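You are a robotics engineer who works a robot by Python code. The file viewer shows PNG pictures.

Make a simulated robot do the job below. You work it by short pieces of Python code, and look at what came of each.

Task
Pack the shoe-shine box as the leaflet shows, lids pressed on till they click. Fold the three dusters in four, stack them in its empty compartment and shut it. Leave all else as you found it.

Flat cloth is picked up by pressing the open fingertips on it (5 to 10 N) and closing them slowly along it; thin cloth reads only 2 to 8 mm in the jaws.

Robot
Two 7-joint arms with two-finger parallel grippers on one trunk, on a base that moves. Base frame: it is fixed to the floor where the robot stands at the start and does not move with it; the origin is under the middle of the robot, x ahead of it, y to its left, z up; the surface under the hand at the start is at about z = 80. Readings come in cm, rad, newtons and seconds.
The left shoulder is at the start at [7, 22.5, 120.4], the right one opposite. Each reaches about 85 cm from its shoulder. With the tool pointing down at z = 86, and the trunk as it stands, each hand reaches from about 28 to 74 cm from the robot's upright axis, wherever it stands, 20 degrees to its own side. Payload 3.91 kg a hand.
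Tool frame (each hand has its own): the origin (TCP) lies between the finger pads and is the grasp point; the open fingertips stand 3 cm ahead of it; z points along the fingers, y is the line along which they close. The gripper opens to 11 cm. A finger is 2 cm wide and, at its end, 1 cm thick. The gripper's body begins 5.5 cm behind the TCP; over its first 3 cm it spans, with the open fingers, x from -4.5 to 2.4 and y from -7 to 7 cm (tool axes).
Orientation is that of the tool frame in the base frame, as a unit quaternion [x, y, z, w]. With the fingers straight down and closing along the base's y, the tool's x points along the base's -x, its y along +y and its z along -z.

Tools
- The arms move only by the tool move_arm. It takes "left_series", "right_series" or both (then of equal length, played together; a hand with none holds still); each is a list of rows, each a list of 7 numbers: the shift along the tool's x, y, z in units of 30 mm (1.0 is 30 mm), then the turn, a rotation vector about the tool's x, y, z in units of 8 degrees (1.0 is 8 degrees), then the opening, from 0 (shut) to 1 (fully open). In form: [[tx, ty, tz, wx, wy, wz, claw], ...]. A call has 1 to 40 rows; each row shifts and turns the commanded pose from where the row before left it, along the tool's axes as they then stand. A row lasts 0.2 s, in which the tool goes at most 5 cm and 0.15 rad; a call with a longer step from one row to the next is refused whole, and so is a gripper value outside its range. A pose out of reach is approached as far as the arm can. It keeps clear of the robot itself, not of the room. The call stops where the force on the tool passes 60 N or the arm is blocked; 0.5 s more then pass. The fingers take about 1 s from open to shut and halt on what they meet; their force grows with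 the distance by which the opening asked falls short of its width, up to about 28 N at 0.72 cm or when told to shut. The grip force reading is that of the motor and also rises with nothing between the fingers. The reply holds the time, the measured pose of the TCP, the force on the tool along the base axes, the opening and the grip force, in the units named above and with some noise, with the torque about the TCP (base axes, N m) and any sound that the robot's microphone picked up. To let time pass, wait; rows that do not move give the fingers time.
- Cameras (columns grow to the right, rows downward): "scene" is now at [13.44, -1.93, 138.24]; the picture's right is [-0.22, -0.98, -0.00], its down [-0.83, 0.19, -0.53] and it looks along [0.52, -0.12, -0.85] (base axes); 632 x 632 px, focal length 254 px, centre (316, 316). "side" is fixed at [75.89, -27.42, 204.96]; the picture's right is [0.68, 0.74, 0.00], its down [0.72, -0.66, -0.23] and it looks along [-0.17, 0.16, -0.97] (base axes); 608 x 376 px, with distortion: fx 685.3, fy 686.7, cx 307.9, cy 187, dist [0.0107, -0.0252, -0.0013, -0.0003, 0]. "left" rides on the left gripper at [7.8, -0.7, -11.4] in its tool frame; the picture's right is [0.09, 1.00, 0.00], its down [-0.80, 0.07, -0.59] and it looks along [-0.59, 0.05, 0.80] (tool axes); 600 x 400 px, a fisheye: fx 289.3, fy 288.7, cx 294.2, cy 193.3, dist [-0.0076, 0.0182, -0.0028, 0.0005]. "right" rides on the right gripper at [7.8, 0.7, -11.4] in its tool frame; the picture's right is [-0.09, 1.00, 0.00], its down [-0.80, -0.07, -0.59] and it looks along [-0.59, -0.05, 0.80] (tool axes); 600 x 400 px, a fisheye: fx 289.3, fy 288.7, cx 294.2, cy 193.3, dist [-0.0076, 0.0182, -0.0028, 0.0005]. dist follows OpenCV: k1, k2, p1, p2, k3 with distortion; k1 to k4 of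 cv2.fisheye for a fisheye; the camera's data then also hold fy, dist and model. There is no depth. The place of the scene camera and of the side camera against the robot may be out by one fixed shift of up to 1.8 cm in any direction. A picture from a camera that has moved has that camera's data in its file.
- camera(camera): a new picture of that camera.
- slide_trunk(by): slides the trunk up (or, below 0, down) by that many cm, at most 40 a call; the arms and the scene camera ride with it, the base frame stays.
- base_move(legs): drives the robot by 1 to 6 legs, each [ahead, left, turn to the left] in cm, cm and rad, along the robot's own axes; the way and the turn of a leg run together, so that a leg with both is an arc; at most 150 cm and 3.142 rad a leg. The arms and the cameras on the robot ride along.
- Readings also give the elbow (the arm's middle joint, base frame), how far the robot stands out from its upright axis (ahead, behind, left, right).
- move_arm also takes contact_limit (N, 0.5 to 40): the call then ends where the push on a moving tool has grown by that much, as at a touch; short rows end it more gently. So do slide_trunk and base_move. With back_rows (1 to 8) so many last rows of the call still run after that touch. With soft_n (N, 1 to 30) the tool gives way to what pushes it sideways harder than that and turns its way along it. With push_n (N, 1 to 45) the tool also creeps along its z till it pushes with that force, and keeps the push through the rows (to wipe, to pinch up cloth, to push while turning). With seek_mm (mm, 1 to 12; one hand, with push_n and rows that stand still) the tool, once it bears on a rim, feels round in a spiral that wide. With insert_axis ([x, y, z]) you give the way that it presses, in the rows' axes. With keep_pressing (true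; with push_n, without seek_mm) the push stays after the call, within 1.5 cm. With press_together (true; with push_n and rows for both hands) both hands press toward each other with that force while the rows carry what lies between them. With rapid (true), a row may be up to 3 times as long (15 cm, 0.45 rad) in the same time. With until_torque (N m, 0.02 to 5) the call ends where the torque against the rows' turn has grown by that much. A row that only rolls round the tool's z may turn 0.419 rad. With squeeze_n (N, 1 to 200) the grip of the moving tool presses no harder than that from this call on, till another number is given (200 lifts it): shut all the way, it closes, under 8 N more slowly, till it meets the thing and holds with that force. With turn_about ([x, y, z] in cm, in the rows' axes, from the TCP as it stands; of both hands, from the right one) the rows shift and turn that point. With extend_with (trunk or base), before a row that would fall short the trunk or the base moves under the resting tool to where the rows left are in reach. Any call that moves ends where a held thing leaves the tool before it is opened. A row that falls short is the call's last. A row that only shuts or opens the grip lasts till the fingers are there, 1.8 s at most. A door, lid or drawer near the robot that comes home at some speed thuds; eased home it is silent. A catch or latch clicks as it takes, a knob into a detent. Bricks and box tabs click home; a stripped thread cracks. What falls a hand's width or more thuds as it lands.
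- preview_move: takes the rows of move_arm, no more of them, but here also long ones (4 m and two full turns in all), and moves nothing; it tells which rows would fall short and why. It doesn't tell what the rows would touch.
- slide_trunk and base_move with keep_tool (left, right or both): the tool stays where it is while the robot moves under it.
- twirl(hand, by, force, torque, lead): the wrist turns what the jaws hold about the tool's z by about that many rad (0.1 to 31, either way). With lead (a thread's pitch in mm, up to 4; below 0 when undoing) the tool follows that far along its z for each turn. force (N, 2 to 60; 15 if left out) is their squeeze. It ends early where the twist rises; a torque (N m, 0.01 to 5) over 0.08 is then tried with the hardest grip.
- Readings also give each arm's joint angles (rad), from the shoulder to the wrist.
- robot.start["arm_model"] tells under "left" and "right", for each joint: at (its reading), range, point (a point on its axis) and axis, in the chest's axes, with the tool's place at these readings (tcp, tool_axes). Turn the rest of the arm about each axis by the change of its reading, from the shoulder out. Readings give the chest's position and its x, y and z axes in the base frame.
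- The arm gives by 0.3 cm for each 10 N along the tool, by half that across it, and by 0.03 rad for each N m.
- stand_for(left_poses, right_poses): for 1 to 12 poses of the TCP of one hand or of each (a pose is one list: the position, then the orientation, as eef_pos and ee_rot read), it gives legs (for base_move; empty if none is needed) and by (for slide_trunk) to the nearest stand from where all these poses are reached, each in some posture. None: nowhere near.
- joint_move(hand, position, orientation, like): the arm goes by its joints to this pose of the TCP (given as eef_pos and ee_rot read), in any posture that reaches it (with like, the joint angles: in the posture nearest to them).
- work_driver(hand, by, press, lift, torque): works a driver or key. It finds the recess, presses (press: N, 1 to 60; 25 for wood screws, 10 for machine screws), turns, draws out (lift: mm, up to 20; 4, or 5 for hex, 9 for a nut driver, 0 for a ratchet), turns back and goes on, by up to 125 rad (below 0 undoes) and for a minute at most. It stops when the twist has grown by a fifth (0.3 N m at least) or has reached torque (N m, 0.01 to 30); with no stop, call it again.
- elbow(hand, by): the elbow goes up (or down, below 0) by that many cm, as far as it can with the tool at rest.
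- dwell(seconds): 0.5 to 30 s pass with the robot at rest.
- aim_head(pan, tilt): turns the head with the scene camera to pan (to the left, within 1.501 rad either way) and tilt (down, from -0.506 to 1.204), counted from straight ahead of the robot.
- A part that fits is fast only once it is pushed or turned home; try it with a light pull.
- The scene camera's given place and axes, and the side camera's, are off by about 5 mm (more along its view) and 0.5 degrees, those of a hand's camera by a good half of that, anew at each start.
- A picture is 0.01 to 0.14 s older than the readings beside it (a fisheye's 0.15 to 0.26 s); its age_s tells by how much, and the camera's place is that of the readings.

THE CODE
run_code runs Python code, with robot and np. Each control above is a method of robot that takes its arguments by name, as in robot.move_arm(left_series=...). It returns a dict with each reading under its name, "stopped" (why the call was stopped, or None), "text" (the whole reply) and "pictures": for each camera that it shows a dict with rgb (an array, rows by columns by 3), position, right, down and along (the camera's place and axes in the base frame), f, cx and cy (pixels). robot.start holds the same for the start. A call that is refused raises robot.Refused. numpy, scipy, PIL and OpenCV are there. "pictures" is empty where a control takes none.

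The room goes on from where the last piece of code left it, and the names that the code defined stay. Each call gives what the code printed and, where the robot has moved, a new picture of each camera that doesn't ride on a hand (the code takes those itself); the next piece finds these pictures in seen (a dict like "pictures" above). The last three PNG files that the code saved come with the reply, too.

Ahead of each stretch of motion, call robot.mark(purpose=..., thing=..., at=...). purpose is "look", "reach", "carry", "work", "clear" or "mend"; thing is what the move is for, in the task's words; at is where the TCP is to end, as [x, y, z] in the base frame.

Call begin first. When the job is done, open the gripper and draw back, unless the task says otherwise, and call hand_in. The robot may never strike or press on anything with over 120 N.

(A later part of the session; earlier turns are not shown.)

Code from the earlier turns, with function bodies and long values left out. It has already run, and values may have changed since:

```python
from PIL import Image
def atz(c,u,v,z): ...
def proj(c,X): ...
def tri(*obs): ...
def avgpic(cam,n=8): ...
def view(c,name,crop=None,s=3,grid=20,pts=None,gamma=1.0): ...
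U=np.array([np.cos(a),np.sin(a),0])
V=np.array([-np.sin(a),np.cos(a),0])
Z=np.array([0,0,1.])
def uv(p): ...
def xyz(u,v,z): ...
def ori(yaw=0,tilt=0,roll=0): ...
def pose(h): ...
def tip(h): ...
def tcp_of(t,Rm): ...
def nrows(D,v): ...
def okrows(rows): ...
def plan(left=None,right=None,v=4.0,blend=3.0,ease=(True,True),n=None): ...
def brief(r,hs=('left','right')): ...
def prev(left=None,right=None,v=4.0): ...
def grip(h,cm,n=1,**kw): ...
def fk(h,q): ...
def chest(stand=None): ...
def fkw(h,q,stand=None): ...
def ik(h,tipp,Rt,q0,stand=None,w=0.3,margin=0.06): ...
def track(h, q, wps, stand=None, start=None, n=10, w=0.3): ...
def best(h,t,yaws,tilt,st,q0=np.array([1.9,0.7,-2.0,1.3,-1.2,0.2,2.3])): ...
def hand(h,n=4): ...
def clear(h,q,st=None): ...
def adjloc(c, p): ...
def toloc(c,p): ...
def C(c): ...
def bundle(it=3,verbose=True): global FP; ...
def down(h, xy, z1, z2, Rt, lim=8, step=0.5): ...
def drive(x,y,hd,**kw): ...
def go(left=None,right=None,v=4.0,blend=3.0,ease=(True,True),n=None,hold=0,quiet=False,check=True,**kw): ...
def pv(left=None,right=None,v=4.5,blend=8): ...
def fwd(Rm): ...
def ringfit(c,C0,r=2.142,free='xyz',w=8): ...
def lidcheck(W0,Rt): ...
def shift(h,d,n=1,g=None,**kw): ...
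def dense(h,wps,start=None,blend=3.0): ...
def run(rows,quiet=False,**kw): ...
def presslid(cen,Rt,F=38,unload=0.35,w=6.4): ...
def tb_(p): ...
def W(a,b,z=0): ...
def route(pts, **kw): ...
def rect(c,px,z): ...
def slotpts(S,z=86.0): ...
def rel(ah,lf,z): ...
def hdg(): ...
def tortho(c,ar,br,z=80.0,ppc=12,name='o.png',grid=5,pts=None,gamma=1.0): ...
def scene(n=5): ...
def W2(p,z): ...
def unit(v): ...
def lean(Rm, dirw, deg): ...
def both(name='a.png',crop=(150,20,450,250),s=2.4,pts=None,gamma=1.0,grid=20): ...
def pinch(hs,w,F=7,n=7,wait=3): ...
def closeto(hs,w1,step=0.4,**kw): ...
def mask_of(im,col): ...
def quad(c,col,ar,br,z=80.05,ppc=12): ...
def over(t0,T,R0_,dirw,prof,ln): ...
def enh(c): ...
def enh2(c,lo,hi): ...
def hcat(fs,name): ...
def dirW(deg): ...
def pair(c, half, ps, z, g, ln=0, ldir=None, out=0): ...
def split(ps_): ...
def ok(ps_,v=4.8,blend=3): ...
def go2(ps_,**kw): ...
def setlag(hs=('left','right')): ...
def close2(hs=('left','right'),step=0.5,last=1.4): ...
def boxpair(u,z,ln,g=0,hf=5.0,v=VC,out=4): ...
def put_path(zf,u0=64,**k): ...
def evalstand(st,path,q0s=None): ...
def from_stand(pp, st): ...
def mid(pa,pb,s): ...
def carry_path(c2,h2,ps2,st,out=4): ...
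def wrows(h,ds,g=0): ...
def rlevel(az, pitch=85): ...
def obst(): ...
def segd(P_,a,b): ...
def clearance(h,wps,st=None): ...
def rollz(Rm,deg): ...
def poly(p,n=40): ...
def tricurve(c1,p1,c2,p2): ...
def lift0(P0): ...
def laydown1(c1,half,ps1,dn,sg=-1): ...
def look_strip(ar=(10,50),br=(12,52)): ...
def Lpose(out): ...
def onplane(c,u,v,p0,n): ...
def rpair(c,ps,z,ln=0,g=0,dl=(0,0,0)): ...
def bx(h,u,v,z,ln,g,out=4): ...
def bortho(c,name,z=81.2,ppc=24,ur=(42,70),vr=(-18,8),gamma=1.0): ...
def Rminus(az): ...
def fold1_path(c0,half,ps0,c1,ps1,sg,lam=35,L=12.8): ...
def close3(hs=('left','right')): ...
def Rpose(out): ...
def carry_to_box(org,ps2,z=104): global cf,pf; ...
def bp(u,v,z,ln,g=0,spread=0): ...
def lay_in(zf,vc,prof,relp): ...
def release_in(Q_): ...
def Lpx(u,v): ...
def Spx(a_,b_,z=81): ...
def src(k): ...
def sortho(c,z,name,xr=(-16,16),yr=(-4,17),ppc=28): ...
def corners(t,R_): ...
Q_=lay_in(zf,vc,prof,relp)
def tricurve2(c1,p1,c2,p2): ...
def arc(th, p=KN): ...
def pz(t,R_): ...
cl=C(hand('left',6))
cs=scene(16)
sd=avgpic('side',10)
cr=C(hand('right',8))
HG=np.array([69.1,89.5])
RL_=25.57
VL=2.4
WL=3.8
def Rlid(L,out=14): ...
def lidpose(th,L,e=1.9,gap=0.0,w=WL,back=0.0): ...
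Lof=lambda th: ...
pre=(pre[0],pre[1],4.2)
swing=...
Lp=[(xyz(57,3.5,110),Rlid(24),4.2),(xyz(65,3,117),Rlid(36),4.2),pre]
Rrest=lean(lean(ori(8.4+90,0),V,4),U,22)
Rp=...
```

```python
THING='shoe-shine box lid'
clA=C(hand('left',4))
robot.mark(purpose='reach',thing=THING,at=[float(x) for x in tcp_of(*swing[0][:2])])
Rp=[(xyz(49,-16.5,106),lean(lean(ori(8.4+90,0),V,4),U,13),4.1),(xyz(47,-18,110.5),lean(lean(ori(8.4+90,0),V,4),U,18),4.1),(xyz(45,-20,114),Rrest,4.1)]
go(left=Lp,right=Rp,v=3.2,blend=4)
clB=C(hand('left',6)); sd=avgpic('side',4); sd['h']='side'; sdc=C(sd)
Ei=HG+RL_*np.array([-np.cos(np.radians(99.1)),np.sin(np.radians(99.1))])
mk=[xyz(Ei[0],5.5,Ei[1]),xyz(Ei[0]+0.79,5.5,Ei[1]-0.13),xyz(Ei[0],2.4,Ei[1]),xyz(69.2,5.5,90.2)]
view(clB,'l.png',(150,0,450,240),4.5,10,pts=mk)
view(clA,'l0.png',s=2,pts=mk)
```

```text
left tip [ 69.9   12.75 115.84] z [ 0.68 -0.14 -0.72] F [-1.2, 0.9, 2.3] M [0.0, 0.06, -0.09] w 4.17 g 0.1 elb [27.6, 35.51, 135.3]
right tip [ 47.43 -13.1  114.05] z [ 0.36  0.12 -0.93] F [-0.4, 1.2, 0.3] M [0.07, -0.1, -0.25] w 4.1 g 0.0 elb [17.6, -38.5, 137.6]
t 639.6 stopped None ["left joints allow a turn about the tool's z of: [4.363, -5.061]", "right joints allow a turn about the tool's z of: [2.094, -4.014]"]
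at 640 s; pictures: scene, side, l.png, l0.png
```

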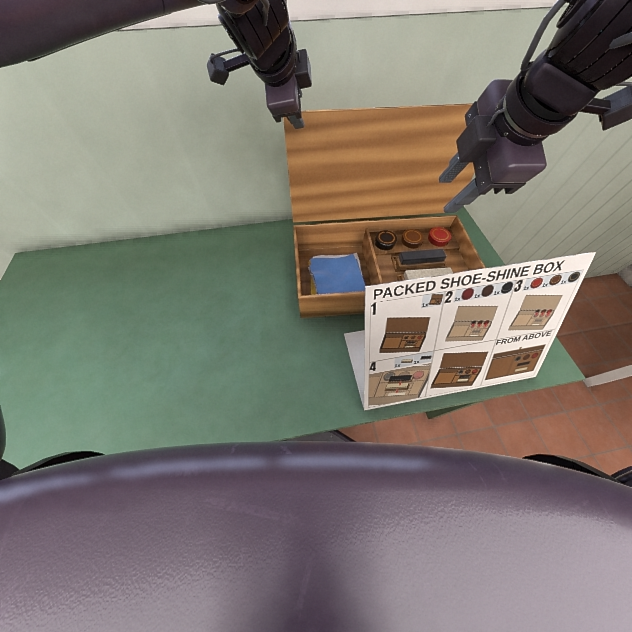

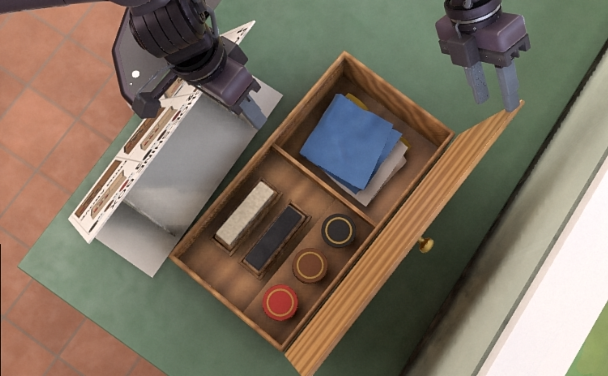

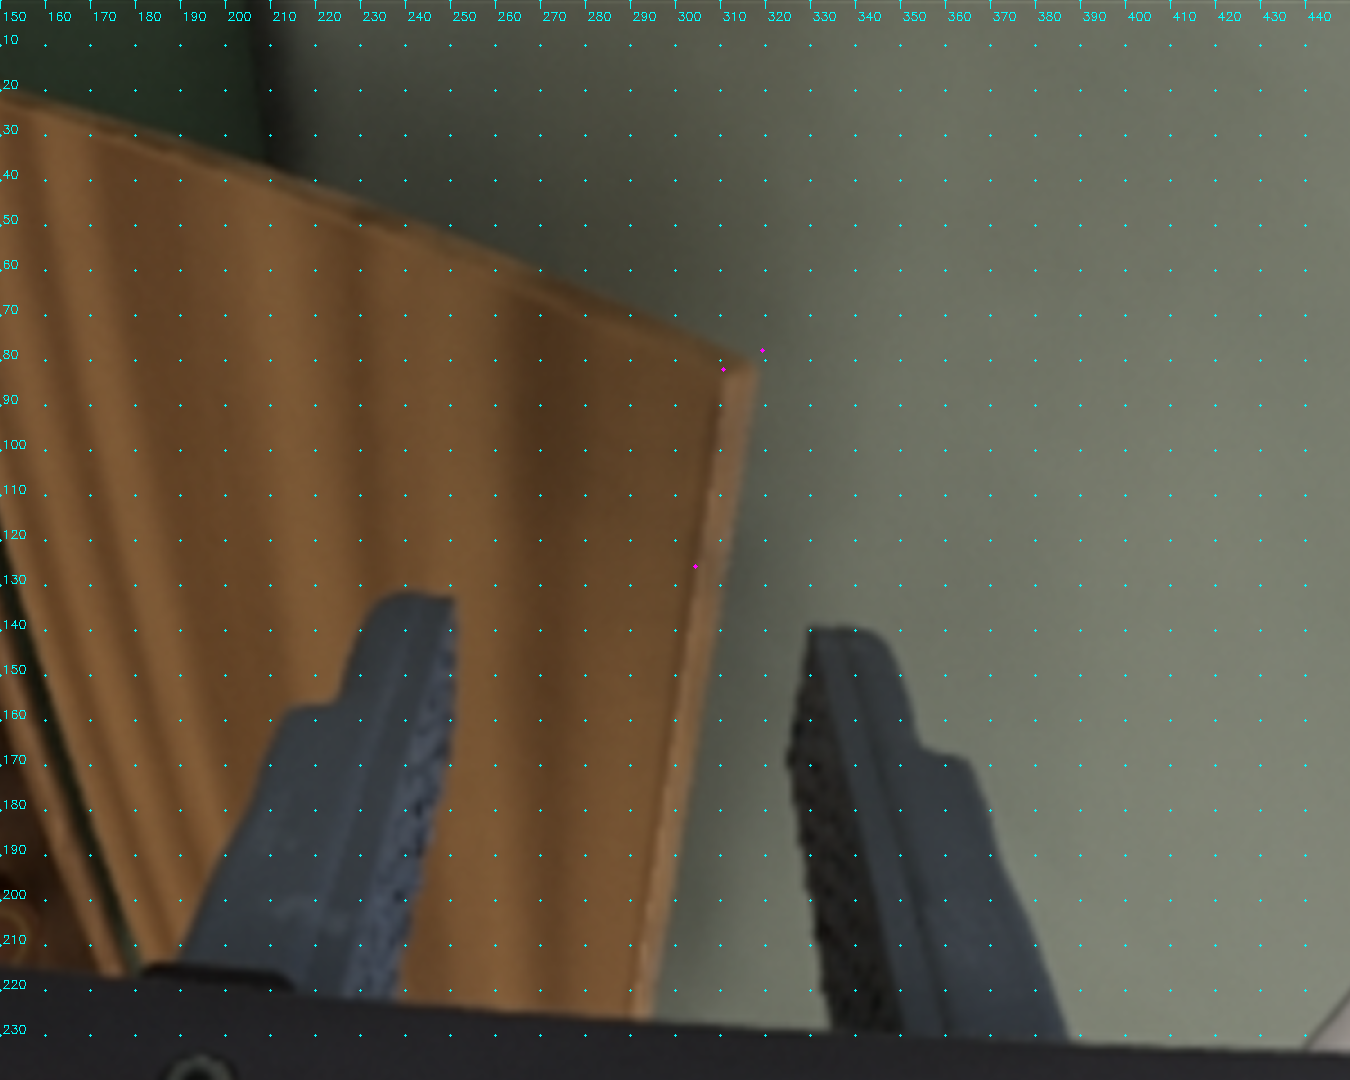

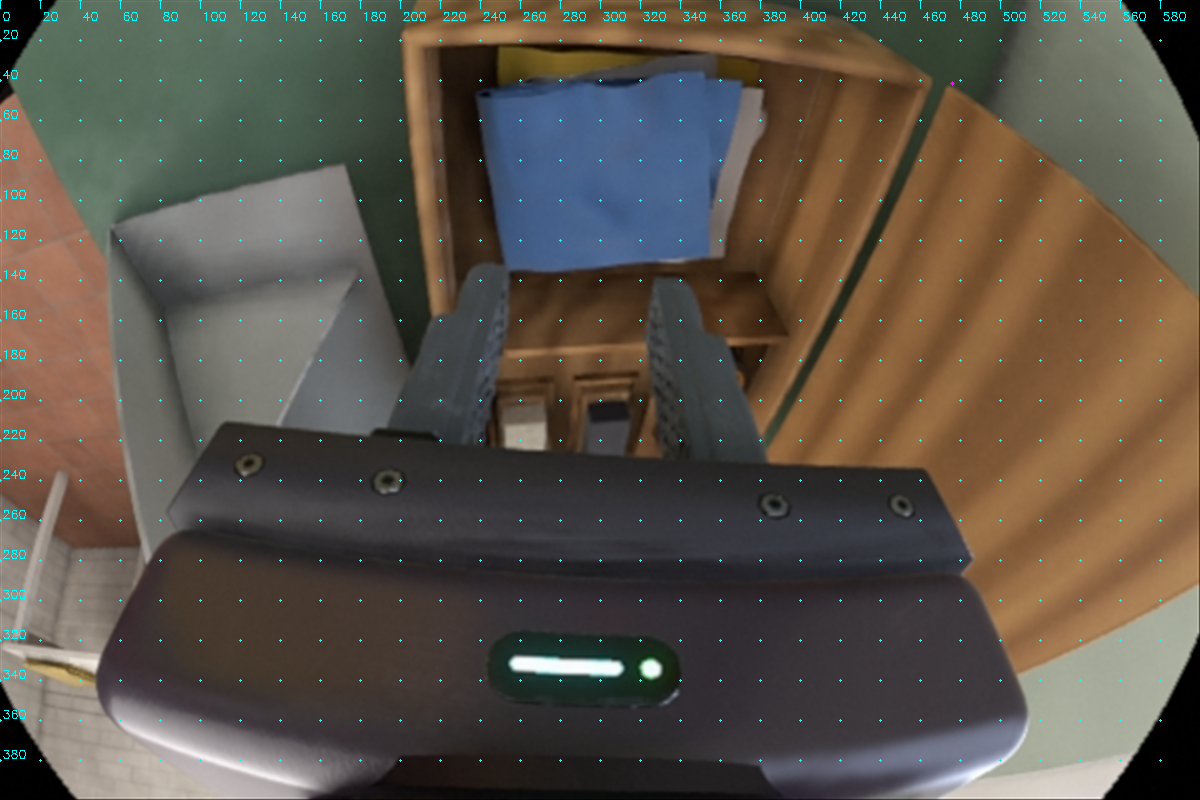

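```python
go(left=[swing[0]],v=1.6)
robot.mark(purpose='work',thing=THING,at=[float(x) for x in tcp_of(*swing[-1][:2])])
go(left=swing[1:4],v=1.5,blend=1.0)
clC=C(hand('left',5)); sd=avgpic('side',4); sd['h']='side'; sdc=C(sd)
def lidmk(th):
    t_=np.radians(th); Ei=HG+RL_*np.array([-np.cos(t_),np.sin(t_)]); m=np.array([np.sin(t_),np.cos(t_)]); g=np.array([np.cos(t_),-np.sin(t_)])
    return [xyz(p[0],5.4,p[1]) for p in (Ei,Ei+0.7*m,Ei+4*g,Ei+8*g)]
view(clC,'l.png',(150,0,450,240),4,10,pts=lidmk(76))
```

```text
left tip [ 72.44  13.08 112.94] z [ 0.68 -0.14 -0.72] F [-0.2, -1.9, 1.5] M [0.35, 0.11, 0.24] w 3.86 g 0.1 elb [28.7, 34.3, 133.8]
t 640.9 stopped None ["left joints allow a turn about the tool's z of: [4.363, -4.887]"]
left tip [ 63.58  11.86 113.61] z [ 0.69 -0.15 -0.71] F [-1.0, -0.7, 1.9] M [0.26, 0.04, 0.01] w 3.86 g 0.2 elb [25.9, 39.3, 135.7]
t 642.9 stopped None ["left joints allow a turn about the tool's z of: [4.538, -2.094]"]
at 643 s; pictures: scene, side, l.png
```

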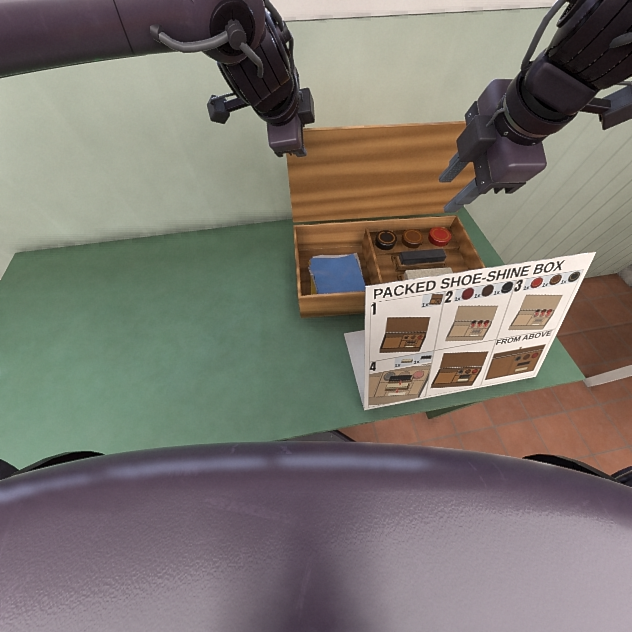

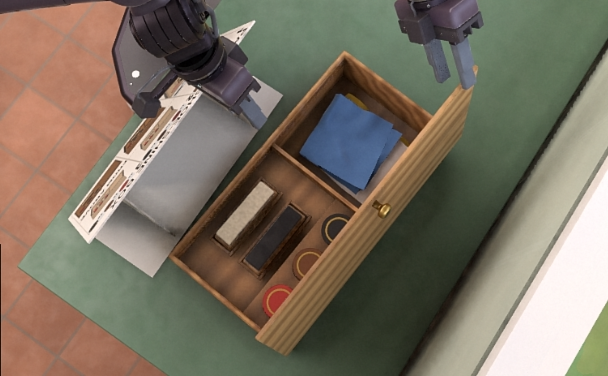

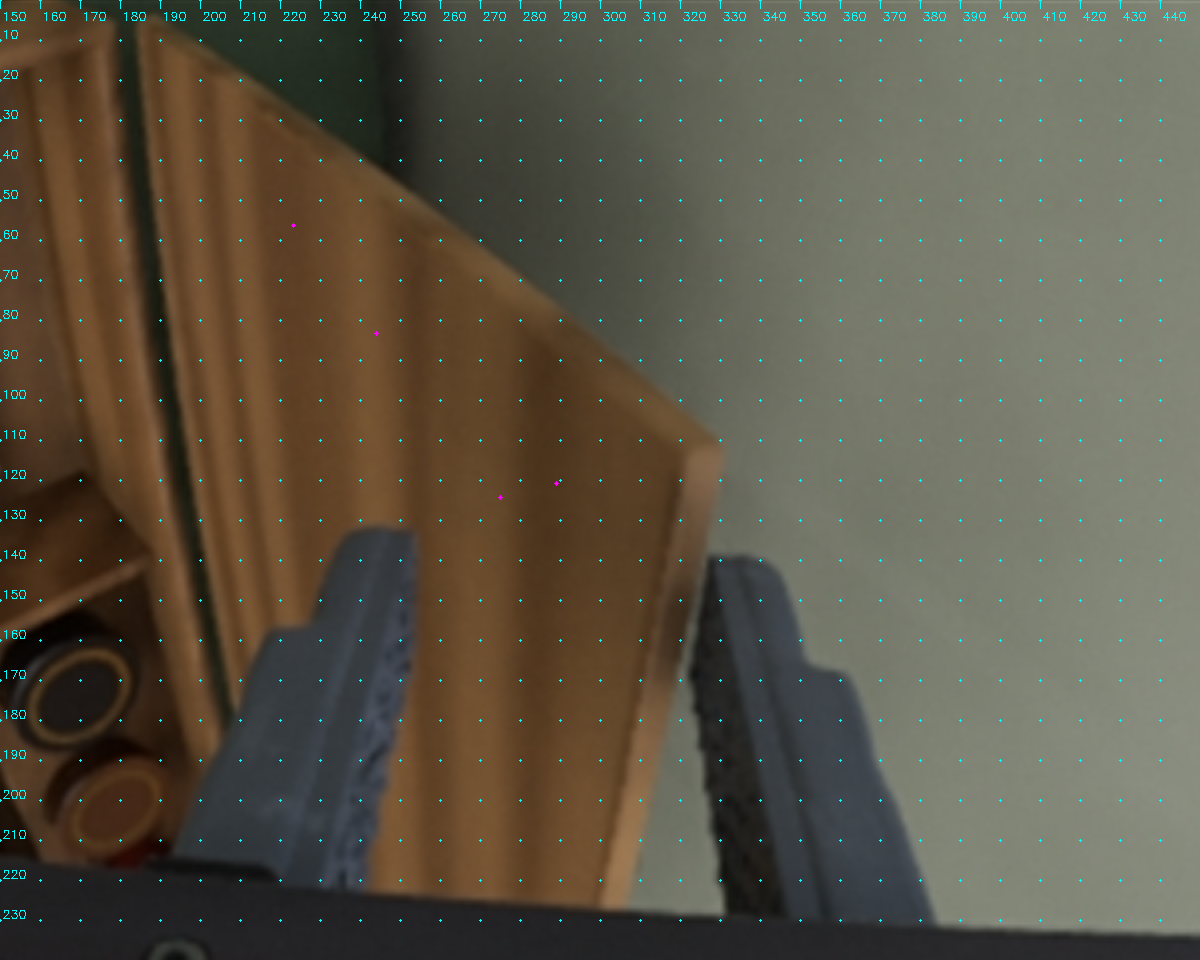

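```python
cs=scene(5)
view(sdc,'_d.png',(440,45,500,105),12,5); view(cs,'_s.png',(265,110,325,170),12,5); hcat(['_d.png','_s.png'],'a.png')
p,Rm=pose('left'); t=tip('left')
for th in (78,80,82,84,86):
    print(th,proj(clC,np.array(lidmk(th)[:2])).round(1).tolist(),proj(sdc,np.array(lidmk(th)[:2])).round(1).tolist(), 'in tool',(Rm.T@(lidmk(th)[1]-3.0*V-t)).round(2))
```

```text
78 [[292.7, 119.7], [305.7, 116.3]] [[464.5, 59.1], [468.7, 61.5]] in tool [-0.26  0.59 -0.84]
80 [[309.1, 115.2], [321.0, 111.9]] [[469.8, 62.2], [474.0, 64.7]] in tool [-0.14  1.34 -0.37]
82 [[324.0, 110.8], [334.9, 107.5]] [[475.1, 65.5], [479.3, 68.1]] in tool [-0.02  2.06  0.13]
84 [[337.6, 106.5], [347.5, 103.3]] [[480.5, 68.9], [484.6, 71.6]] in tool [0.12 2.77 0.66]
86 [[349.9, 102.3], [358.7, 99.2]] [[485.8, 72.4], [489.9, 75.2]] in tool [0.25 3.46 1.21]
at 643 s; pictures: a.png
```

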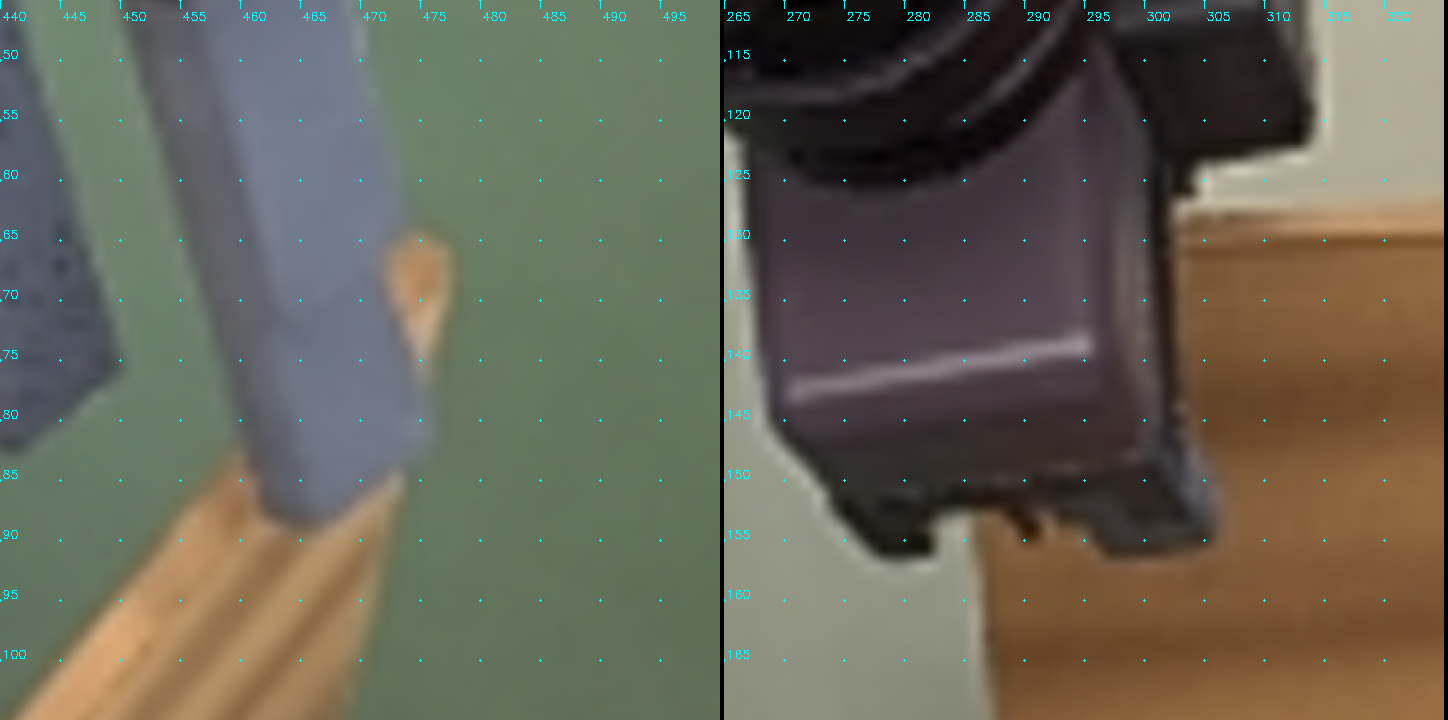

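```python
def lidpose2(th,L,e=1.8,w=2.6,dn_=0.0):
    t_,l_=np.radians(th),np.radians(L)
    Ec=HG+RL_*np.array([-np.cos(t_),np.sin(t_)])+0.35*np.array([np.sin(t_),np.cos(t_)]); f=np.array([np.sin(l_),-np.cos(l_)]); n=np.array([np.cos(l_),np.sin(l_)])
    ph=t_-(np.pi/2-l_)
    c=Ec+(e-0.25)*f+(dn_-(e+0.35*abs(np.sin(ph)))*np.tan(ph)/2)*n
    return (xyz(c[0],VL,c[1]),Rlid(L),w)
p0=lidpose2(81.5,Lof(76),dn_=0.1)
print(Rm.T@(p0[0]-t))
sw2=[lidpose2(th,Lof(th)) for th in (76,69,62,55,48,41,34)]
go(left=[(t+Rm@np.array([0,0.35,0.2]),p0[1],3.4),p0],n=4,blend=0.3,quiet=True)
go(left=sw2,v=2.0,blend=1.0)
clD=C(hand('left',5)); sd=avgpic('side',4); sd['h']='side'; sdc=C(sd)
view(clD,'l.png',(150,0,450,240),4,10,pts=lidmk(34))
```

```text
[0.28 1.01 1.32]
left tip [ 48.51   9.5  103.01] z [ 0.7  -0.14 -0.7 ] F [-2.5, 0.4, 0.7] M [0.21, 0.03, -0.05] w 2.52 g 0.6 elb [26.2, 40.9, 133.6]
t 647.3 stopped None ["left joints allow a turn about the tool's z of: [4.887, -1.571]"]
at 647 s; pictures: scene, side, l.png
```

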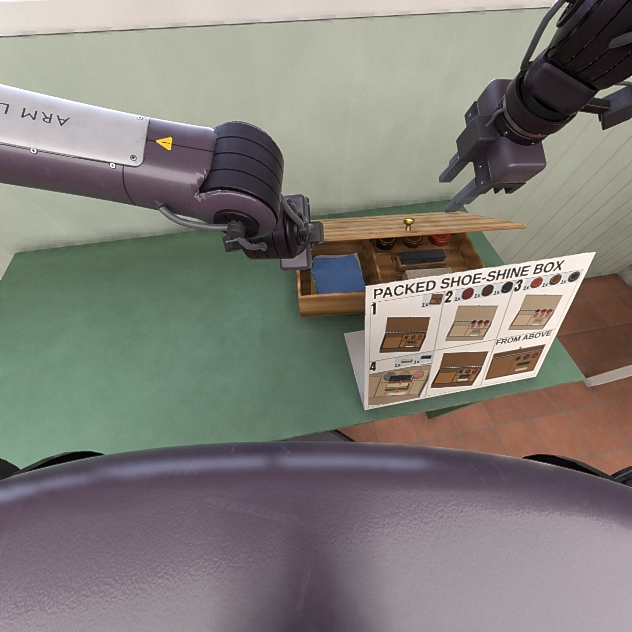

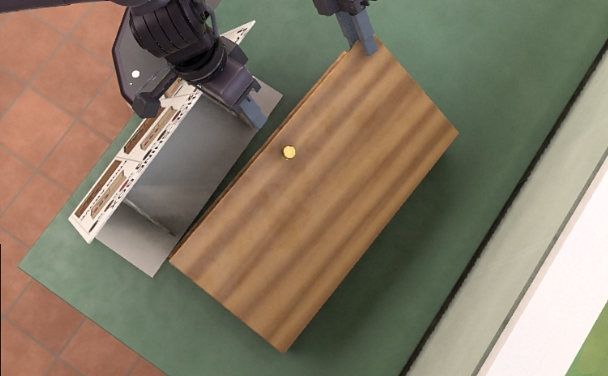

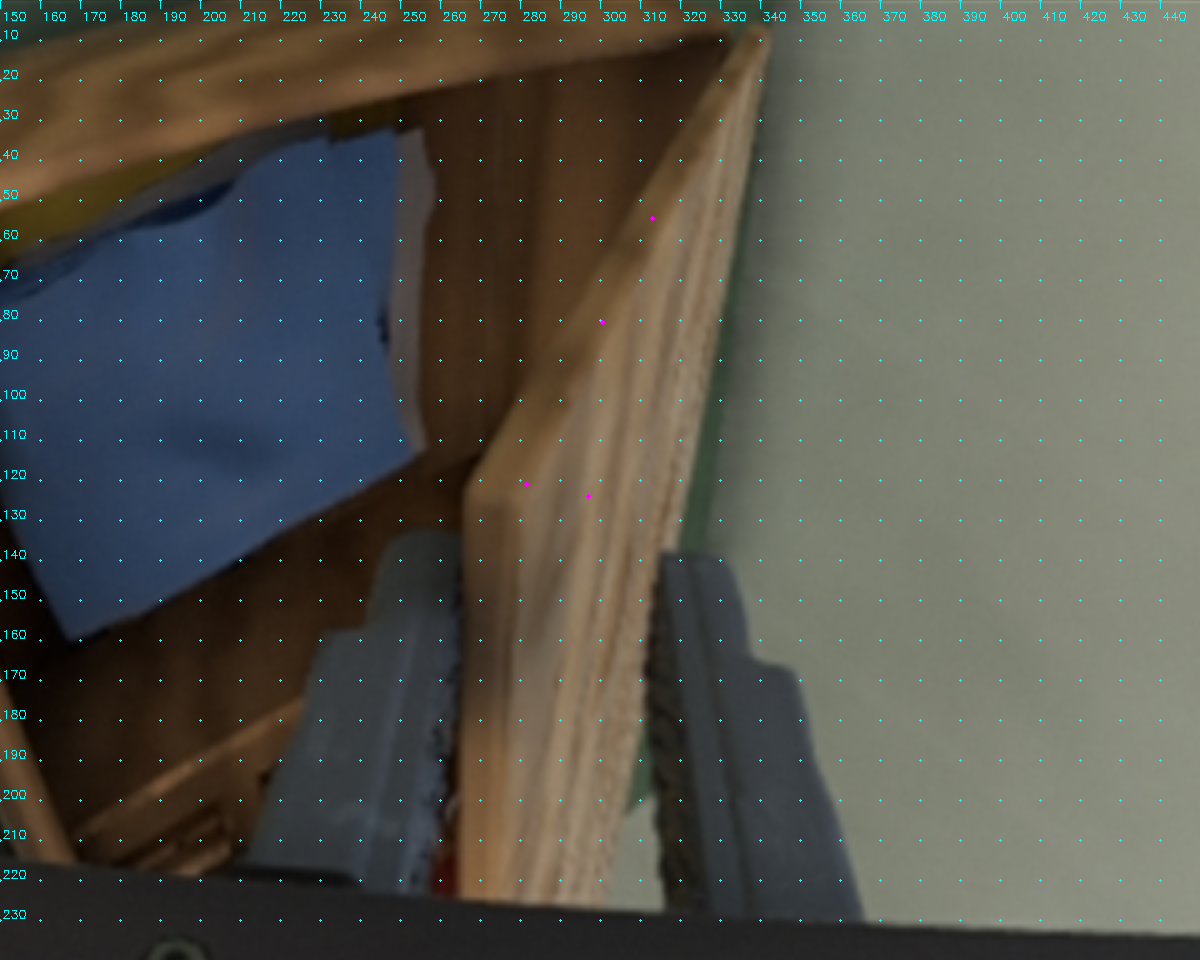

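```python
sw3=[lidpose2(th,Lof(th),w=w_) for th,w_ in ((28,2.6),(22,2.6),(16,2.9),(11,2.9),(7.5,2.9))]
go(left=sw3,v=1.8,blend=1.0)
clE=C(hand('left',6)); sd=avgpic('side',4); sd['h']='side'; sdc=C(sd); cs=scene(4)
rim=[xyz(43.7,5.5,89.4),xyz(43.7,2.4,89.4),xyz(50,5.5,89.4),xyz(43.7,-5,89.4)]
view(clE,'l.png',(190,40,400,240),5.5,10,pts=lidmk(7)+rim,gamma=0.8)
view(sdc,'d.png',(310,30,390,100),10,5,pts=lidmk(7)+rim)
```

```text
left tip [44.62  9.   92.55] z [ 0.71 -0.14 -0.69] F [-1.3, 0.6, 0.6] M [0.15, 0.27, 0.02] w 2.94 g 0.7 elb [29.3, 38.1, 128.6]
t 649.6 stopped None ["left joints allow a turn about the tool's z of: [2.793, -5.236]"]
at 650 s; pictures: scene, side, l.png, d.png
```

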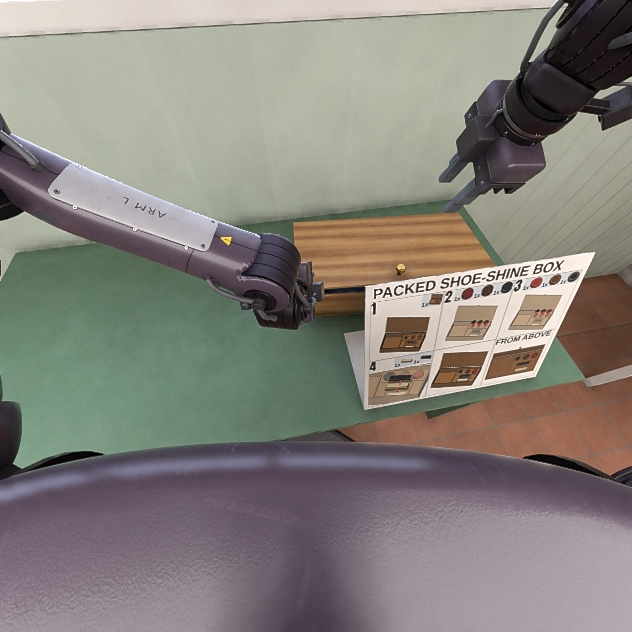

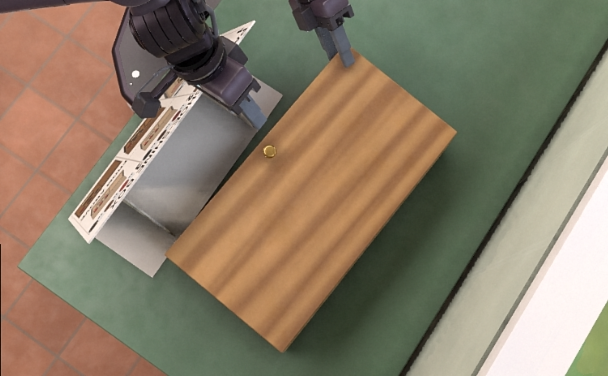

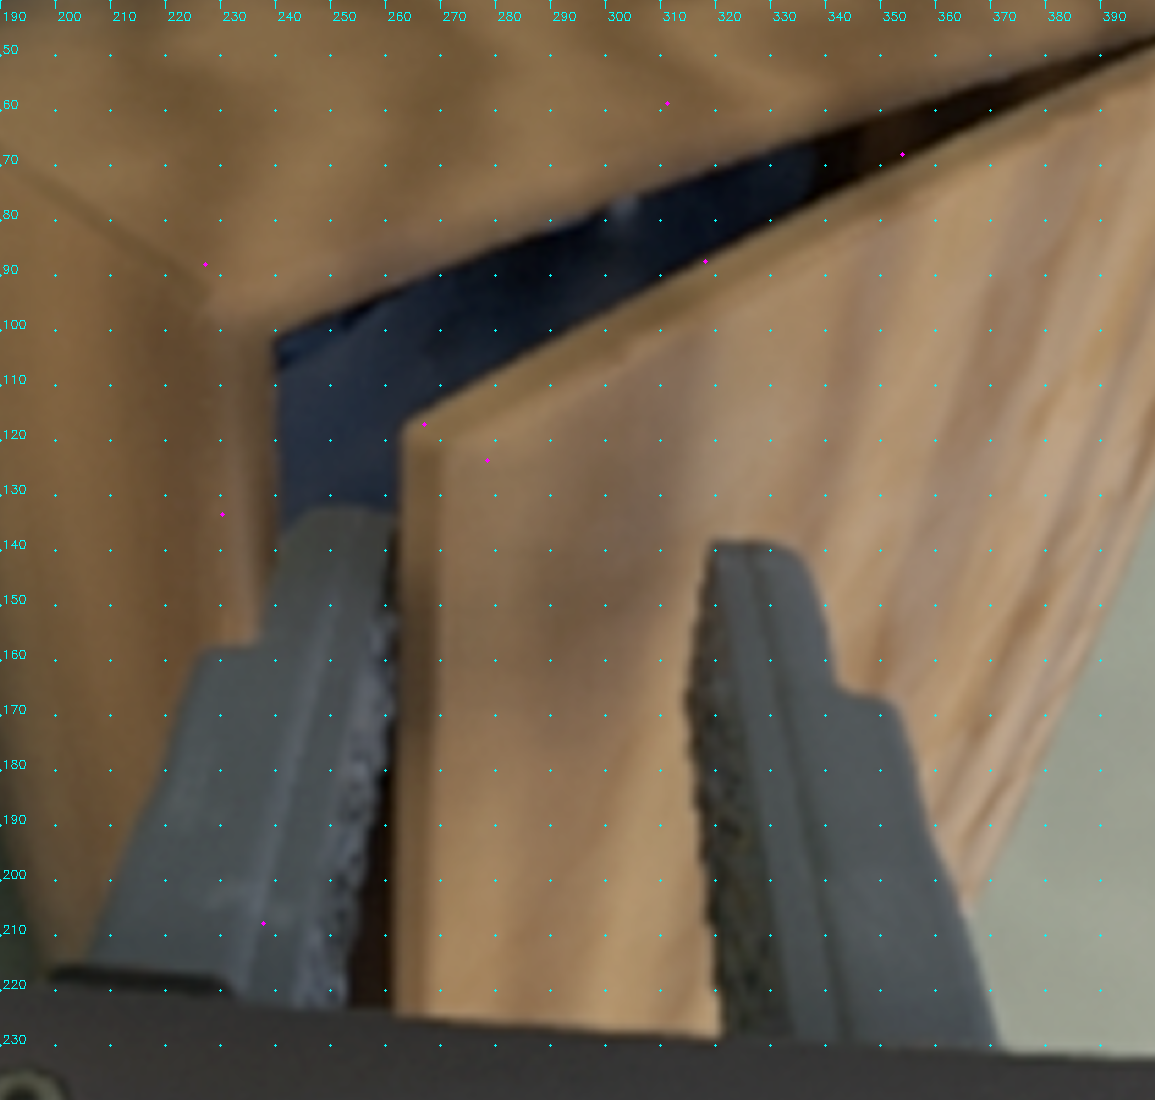

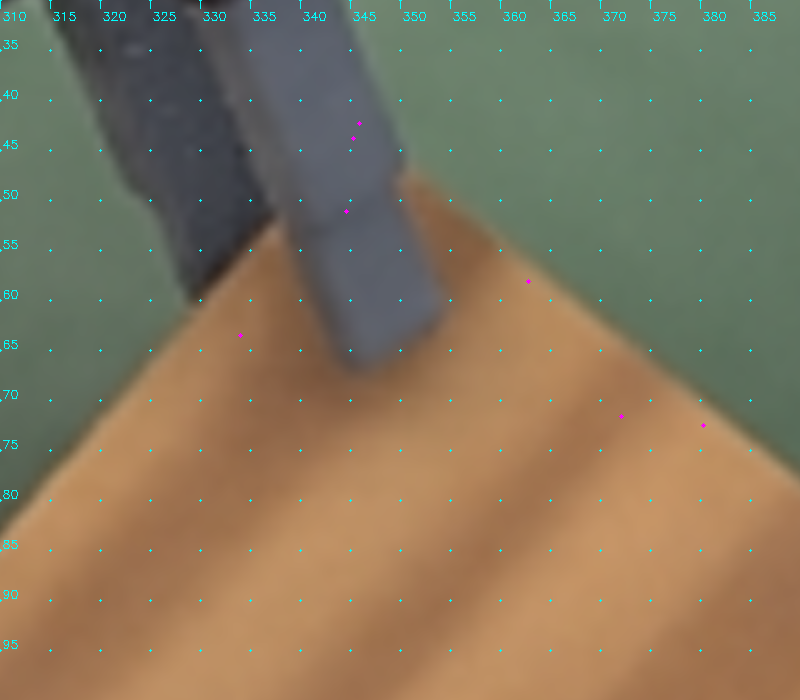

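```python
view(clA,'_a.png',(190,0,250,50),12,5,gamma=0.8); view(clE,'_b.png',(215,80,285,135),11,5,gamma=0.8); hcat(['_a.png','_b.png'],'a.png')
print('rim outer',uv(tri((clA,202.5,16),(clE,229,97))[0]),tri((clA,202.5,16),(clE,229,97))[1])
print('rim inner',uv(tri((clA,210,23),(clE,239.5,101.5))[0]))
t=tip('left'); p,Rm=pose('left'); print(uv(t))
X,e=tri((clE,270,121),(sdc,345.3,43)); print('lid top corner',uv(X),e)
for v_ in (5.3,5.5,5.7): print(v_,uv(onplane(clE,263.2,118,xyz(0,v_,0),V)),uv(onplane(clE,270,121,xyz(0,v_,0),V)),uv(onplane(clE,229,97,xyz(0,v_,0),V)))
print('lid front edge by side cam',[uv(atz(sdc,u_,v_,93.1)) for u_,v_ in ((329,60.5),(310,83.5))], 'side edge',[uv(atz(sdc,u_,v_,92.5)) for u_,v_ in ((360,53.5),(390,78))])
```

```text
rim outer [43.54  5.25 89.79] [0.04 0.04]
rim inner [44.13  4.66 89.84]
[45.46  2.39 92.55]
lid top corner [43.69  5.39 92.9 ] [0.03 0.03]
5.3 [43.63  5.3  92.45] [43.72  5.3  92.82] [43.44  5.3  89.93]
5.5 [43.45  5.5  92.66] [43.55  5.5  93.02] [43.27  5.5  90.2 ]
5.7 [43.28  5.7  92.87] [43.37  5.7  93.22] [43.1   5.7  90.48]
lid front edge by side cam [array([43.59,  0.95, 93.1 ]), array([43.7 , -4.45, 93.1 ])] side edge [array([46.85,  5.63, 92.5 ]), array([53.75,  5.31, 92.5 ])]
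at 650 s; pictures: a.png
```

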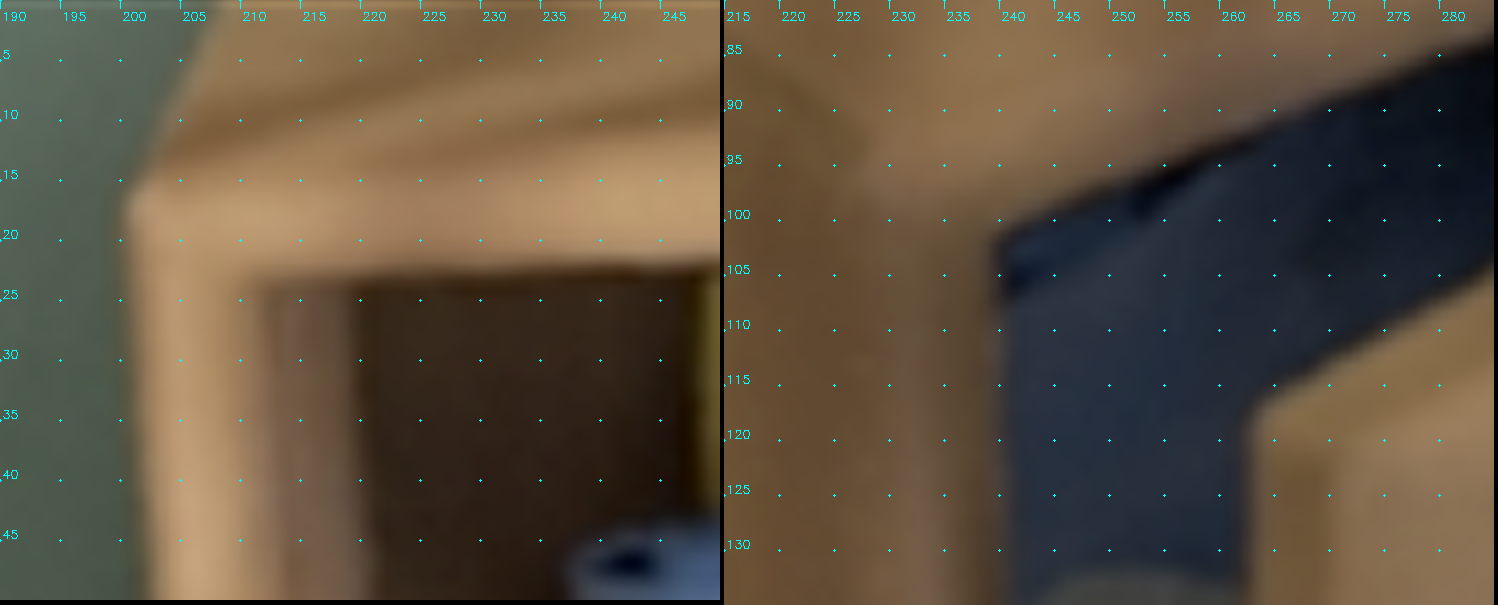

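```python
l_=np.radians(Lof(7.5)); fW=U*np.sin(l_)-Z*np.cos(l_); nW=U*np.cos(l_)+Z*np.sin(l_); Rk=Rlid(Lof(7.5))
tE=t+fW*0.12-nW*2.15
robot.mark(purpose='work',thing=THING,at=[float(x) for x in tcp_of(tE,Rk)])
r=go(left=[(t+fW*0.12-nW*0.5,Rk,2.9),(tE,Rk,2.9)],n=9,blend=0.2,ease=(False,False))
print(r['text'][-300:] if isinstance(r,dict) else r)
clF=C(hand('left',6)); sd=avgpic('side',4); sd['h']='side'; sdc=C(sd); cs=scene(4)
view(clF,'l.png',(190,20,480,240),4.5,10,gamma=0.8)
view(cs,'s.png',(280,200,510,330),5,0)
```

```text
left tip [43.26  8.7  91.05] z [ 0.71 -0.14 -0.69] F [-1.5, 0.9, 2.6] M [0.28, 0.23, -0.18] w 2.91 g 0.1 elb [29.8, 37.1, 127.8]
t 651.8 stopped None ["left joints allow a turn about the tool's z of: [2.443, -5.061]", 'heard: thud']
.061]
trunk travel left (down, up): [-71.5, 22.5]
robot x, y, heading: [-4.21, 5.64, 0.052]
stands out: [54.0, 26.0, 37.0, 53.0]
chest position: [-3.73, 5.24, 122.08]
chest axes: [[0.9987, 0.0508, -0.0037], [-0.0508, 0.9987, 0.001], [0.0038, -0.0008, 1.0]]
head pan, tilt: [-0.002, 1.051]
heard: thud
at 652 s; pictures: scene, side, l.png, s.png
```

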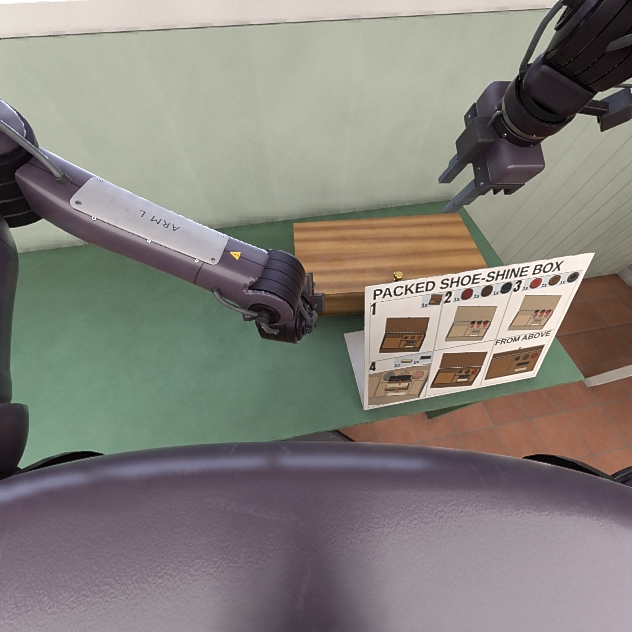

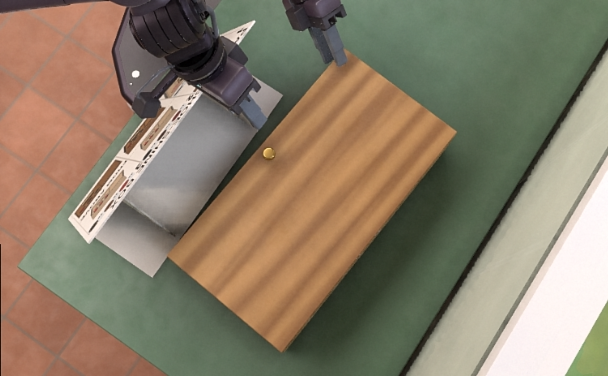

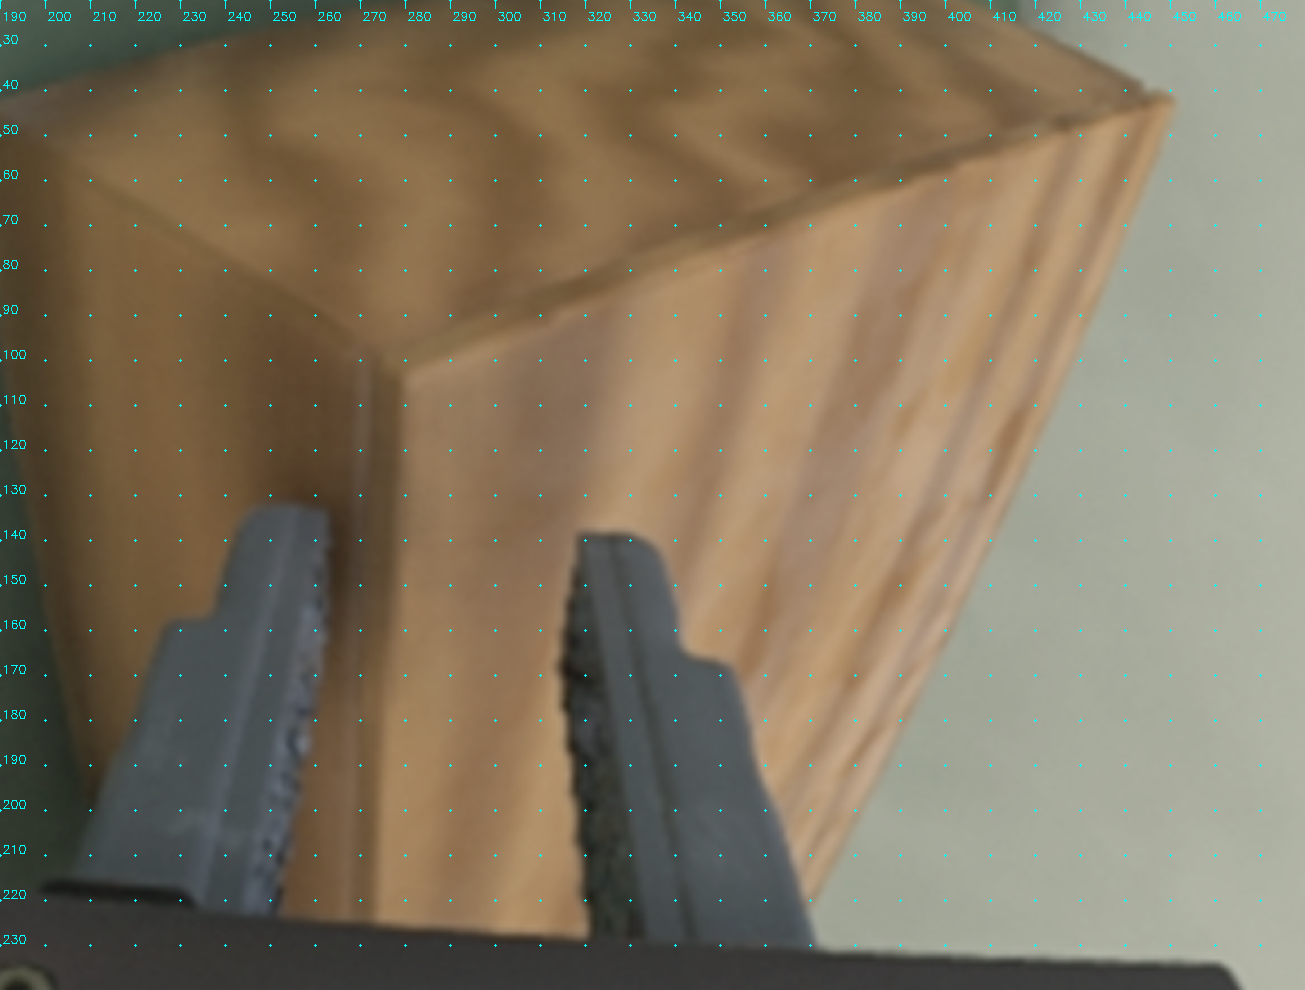

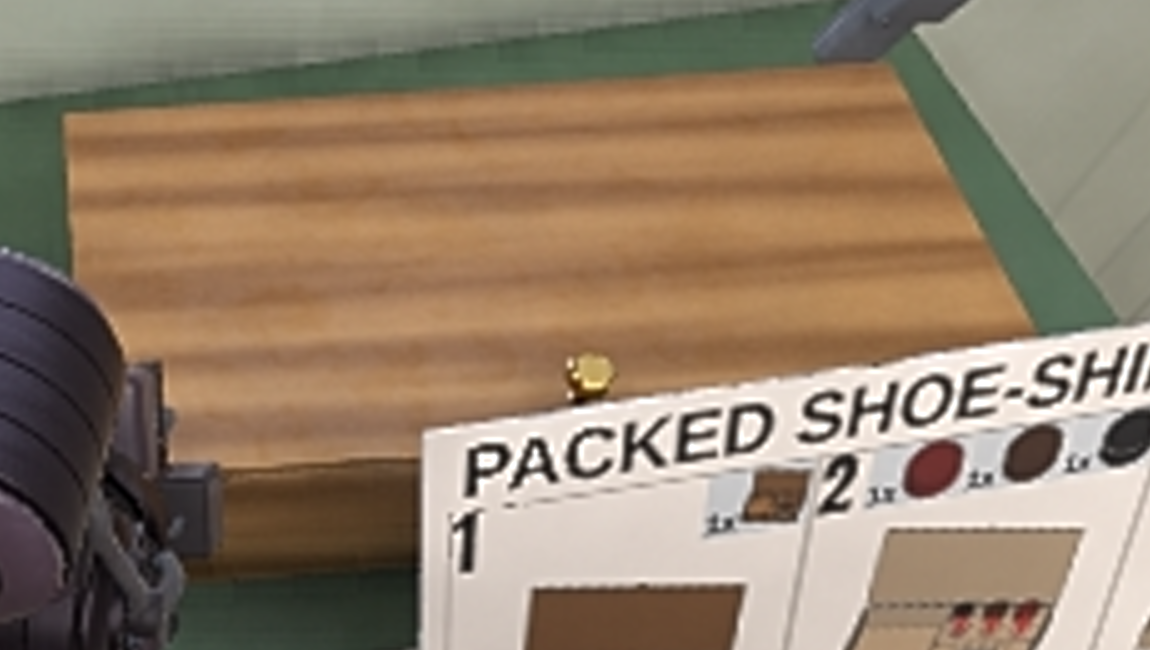

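```python
Lp=[(tE-fW*3+V*1.2+Z*0.5,Rk,3.4),(xyz(39.5,9,101),Rlid(38),7),(xyz(39,16,111),Rlid(28),11)]
Rp=[(xyz(44.7,-20,114.5),Rrest,5),(xyz(44,-20.5,115.5),Rrest,8),(xyz(43,-21,117),Rrest,11)]
clearance('left',Lp); clearance('right',Rp[-1:]); pv(Lp,Rp,v=3,blend=3)
robot.mark(purpose='clear',thing=THING,at=[float(x) for x in tcp_of(*Lp[-1][:2])])
go(left=Lp,right=Rp,v=3,blend=3)
cs=scene(6); view(cs,'s.png',(0,150,632,450),2.2,0)
cl=C(hand('left',4)); view(cl,'l.png',s=2,grid=0)
s0=robot.start['pictures']['side']['rgb']; sd=avgpic('side',4)
Image.fromarray(np.hstack([s0,sd['rgb']])).resize((1824,564)).save('a.png')
```

```text
err 0.0 leaflet 5 lid 26 box 5 elbow [ 21.  30. 129.] wristz 116 camz 102 q [ 1.8  0.3 -2.1  2.2 -1.1 -0.8  1.8]
err 0.1 leaflet 9 lid 29 box 14 elbow [ 19.  40. 127.] wristz 125 camz 111 q [ 1.8  0.7 -1.6  2.5 -1.4 -0.5  1.7]
err 0.0 leaflet 19 lid 32 box 25 elbow [ 10.  49. 131.] wristz 136 camz 122 q [ 2.2  1.  -1.5  2.4 -1.4  0.1  1.5]
err 0.0 leaflet 12 lid 27 box 28 elbow [ -9. -42. 138.] wristz 143 camz 130 q [ 2.6  0.9 -2.   2.  -1.4  0.4  0.9]
11 every row is in reach
left tip [ 36.28  21.57 110.9 ] z [ 0.48 -0.17 -0.86] F [1.4, -0.1, 1.4] M [0.4, 0.37, -0.05] w 11.0 g 0.1 elb [12.6, 53.8, 133.3]
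right tip [ 45.58 -14.47 117.  ] z [ 0.36  0.12 -0.93] F [-0.6, 2.1, -0.4] M [-0.13, -0.28, -0.26] w 10.78 g 0.1 elb [15.7, -39.2, 138.2]
t 655.0 stopped None ["left joints allow a turn about the tool's z of: [4.538, -1.396]", "right joints allow a turn about the tool's z of: [2.094, -4.014]"]
at 655 s; pictures: scene, side, s.png, l.png, a.png
```

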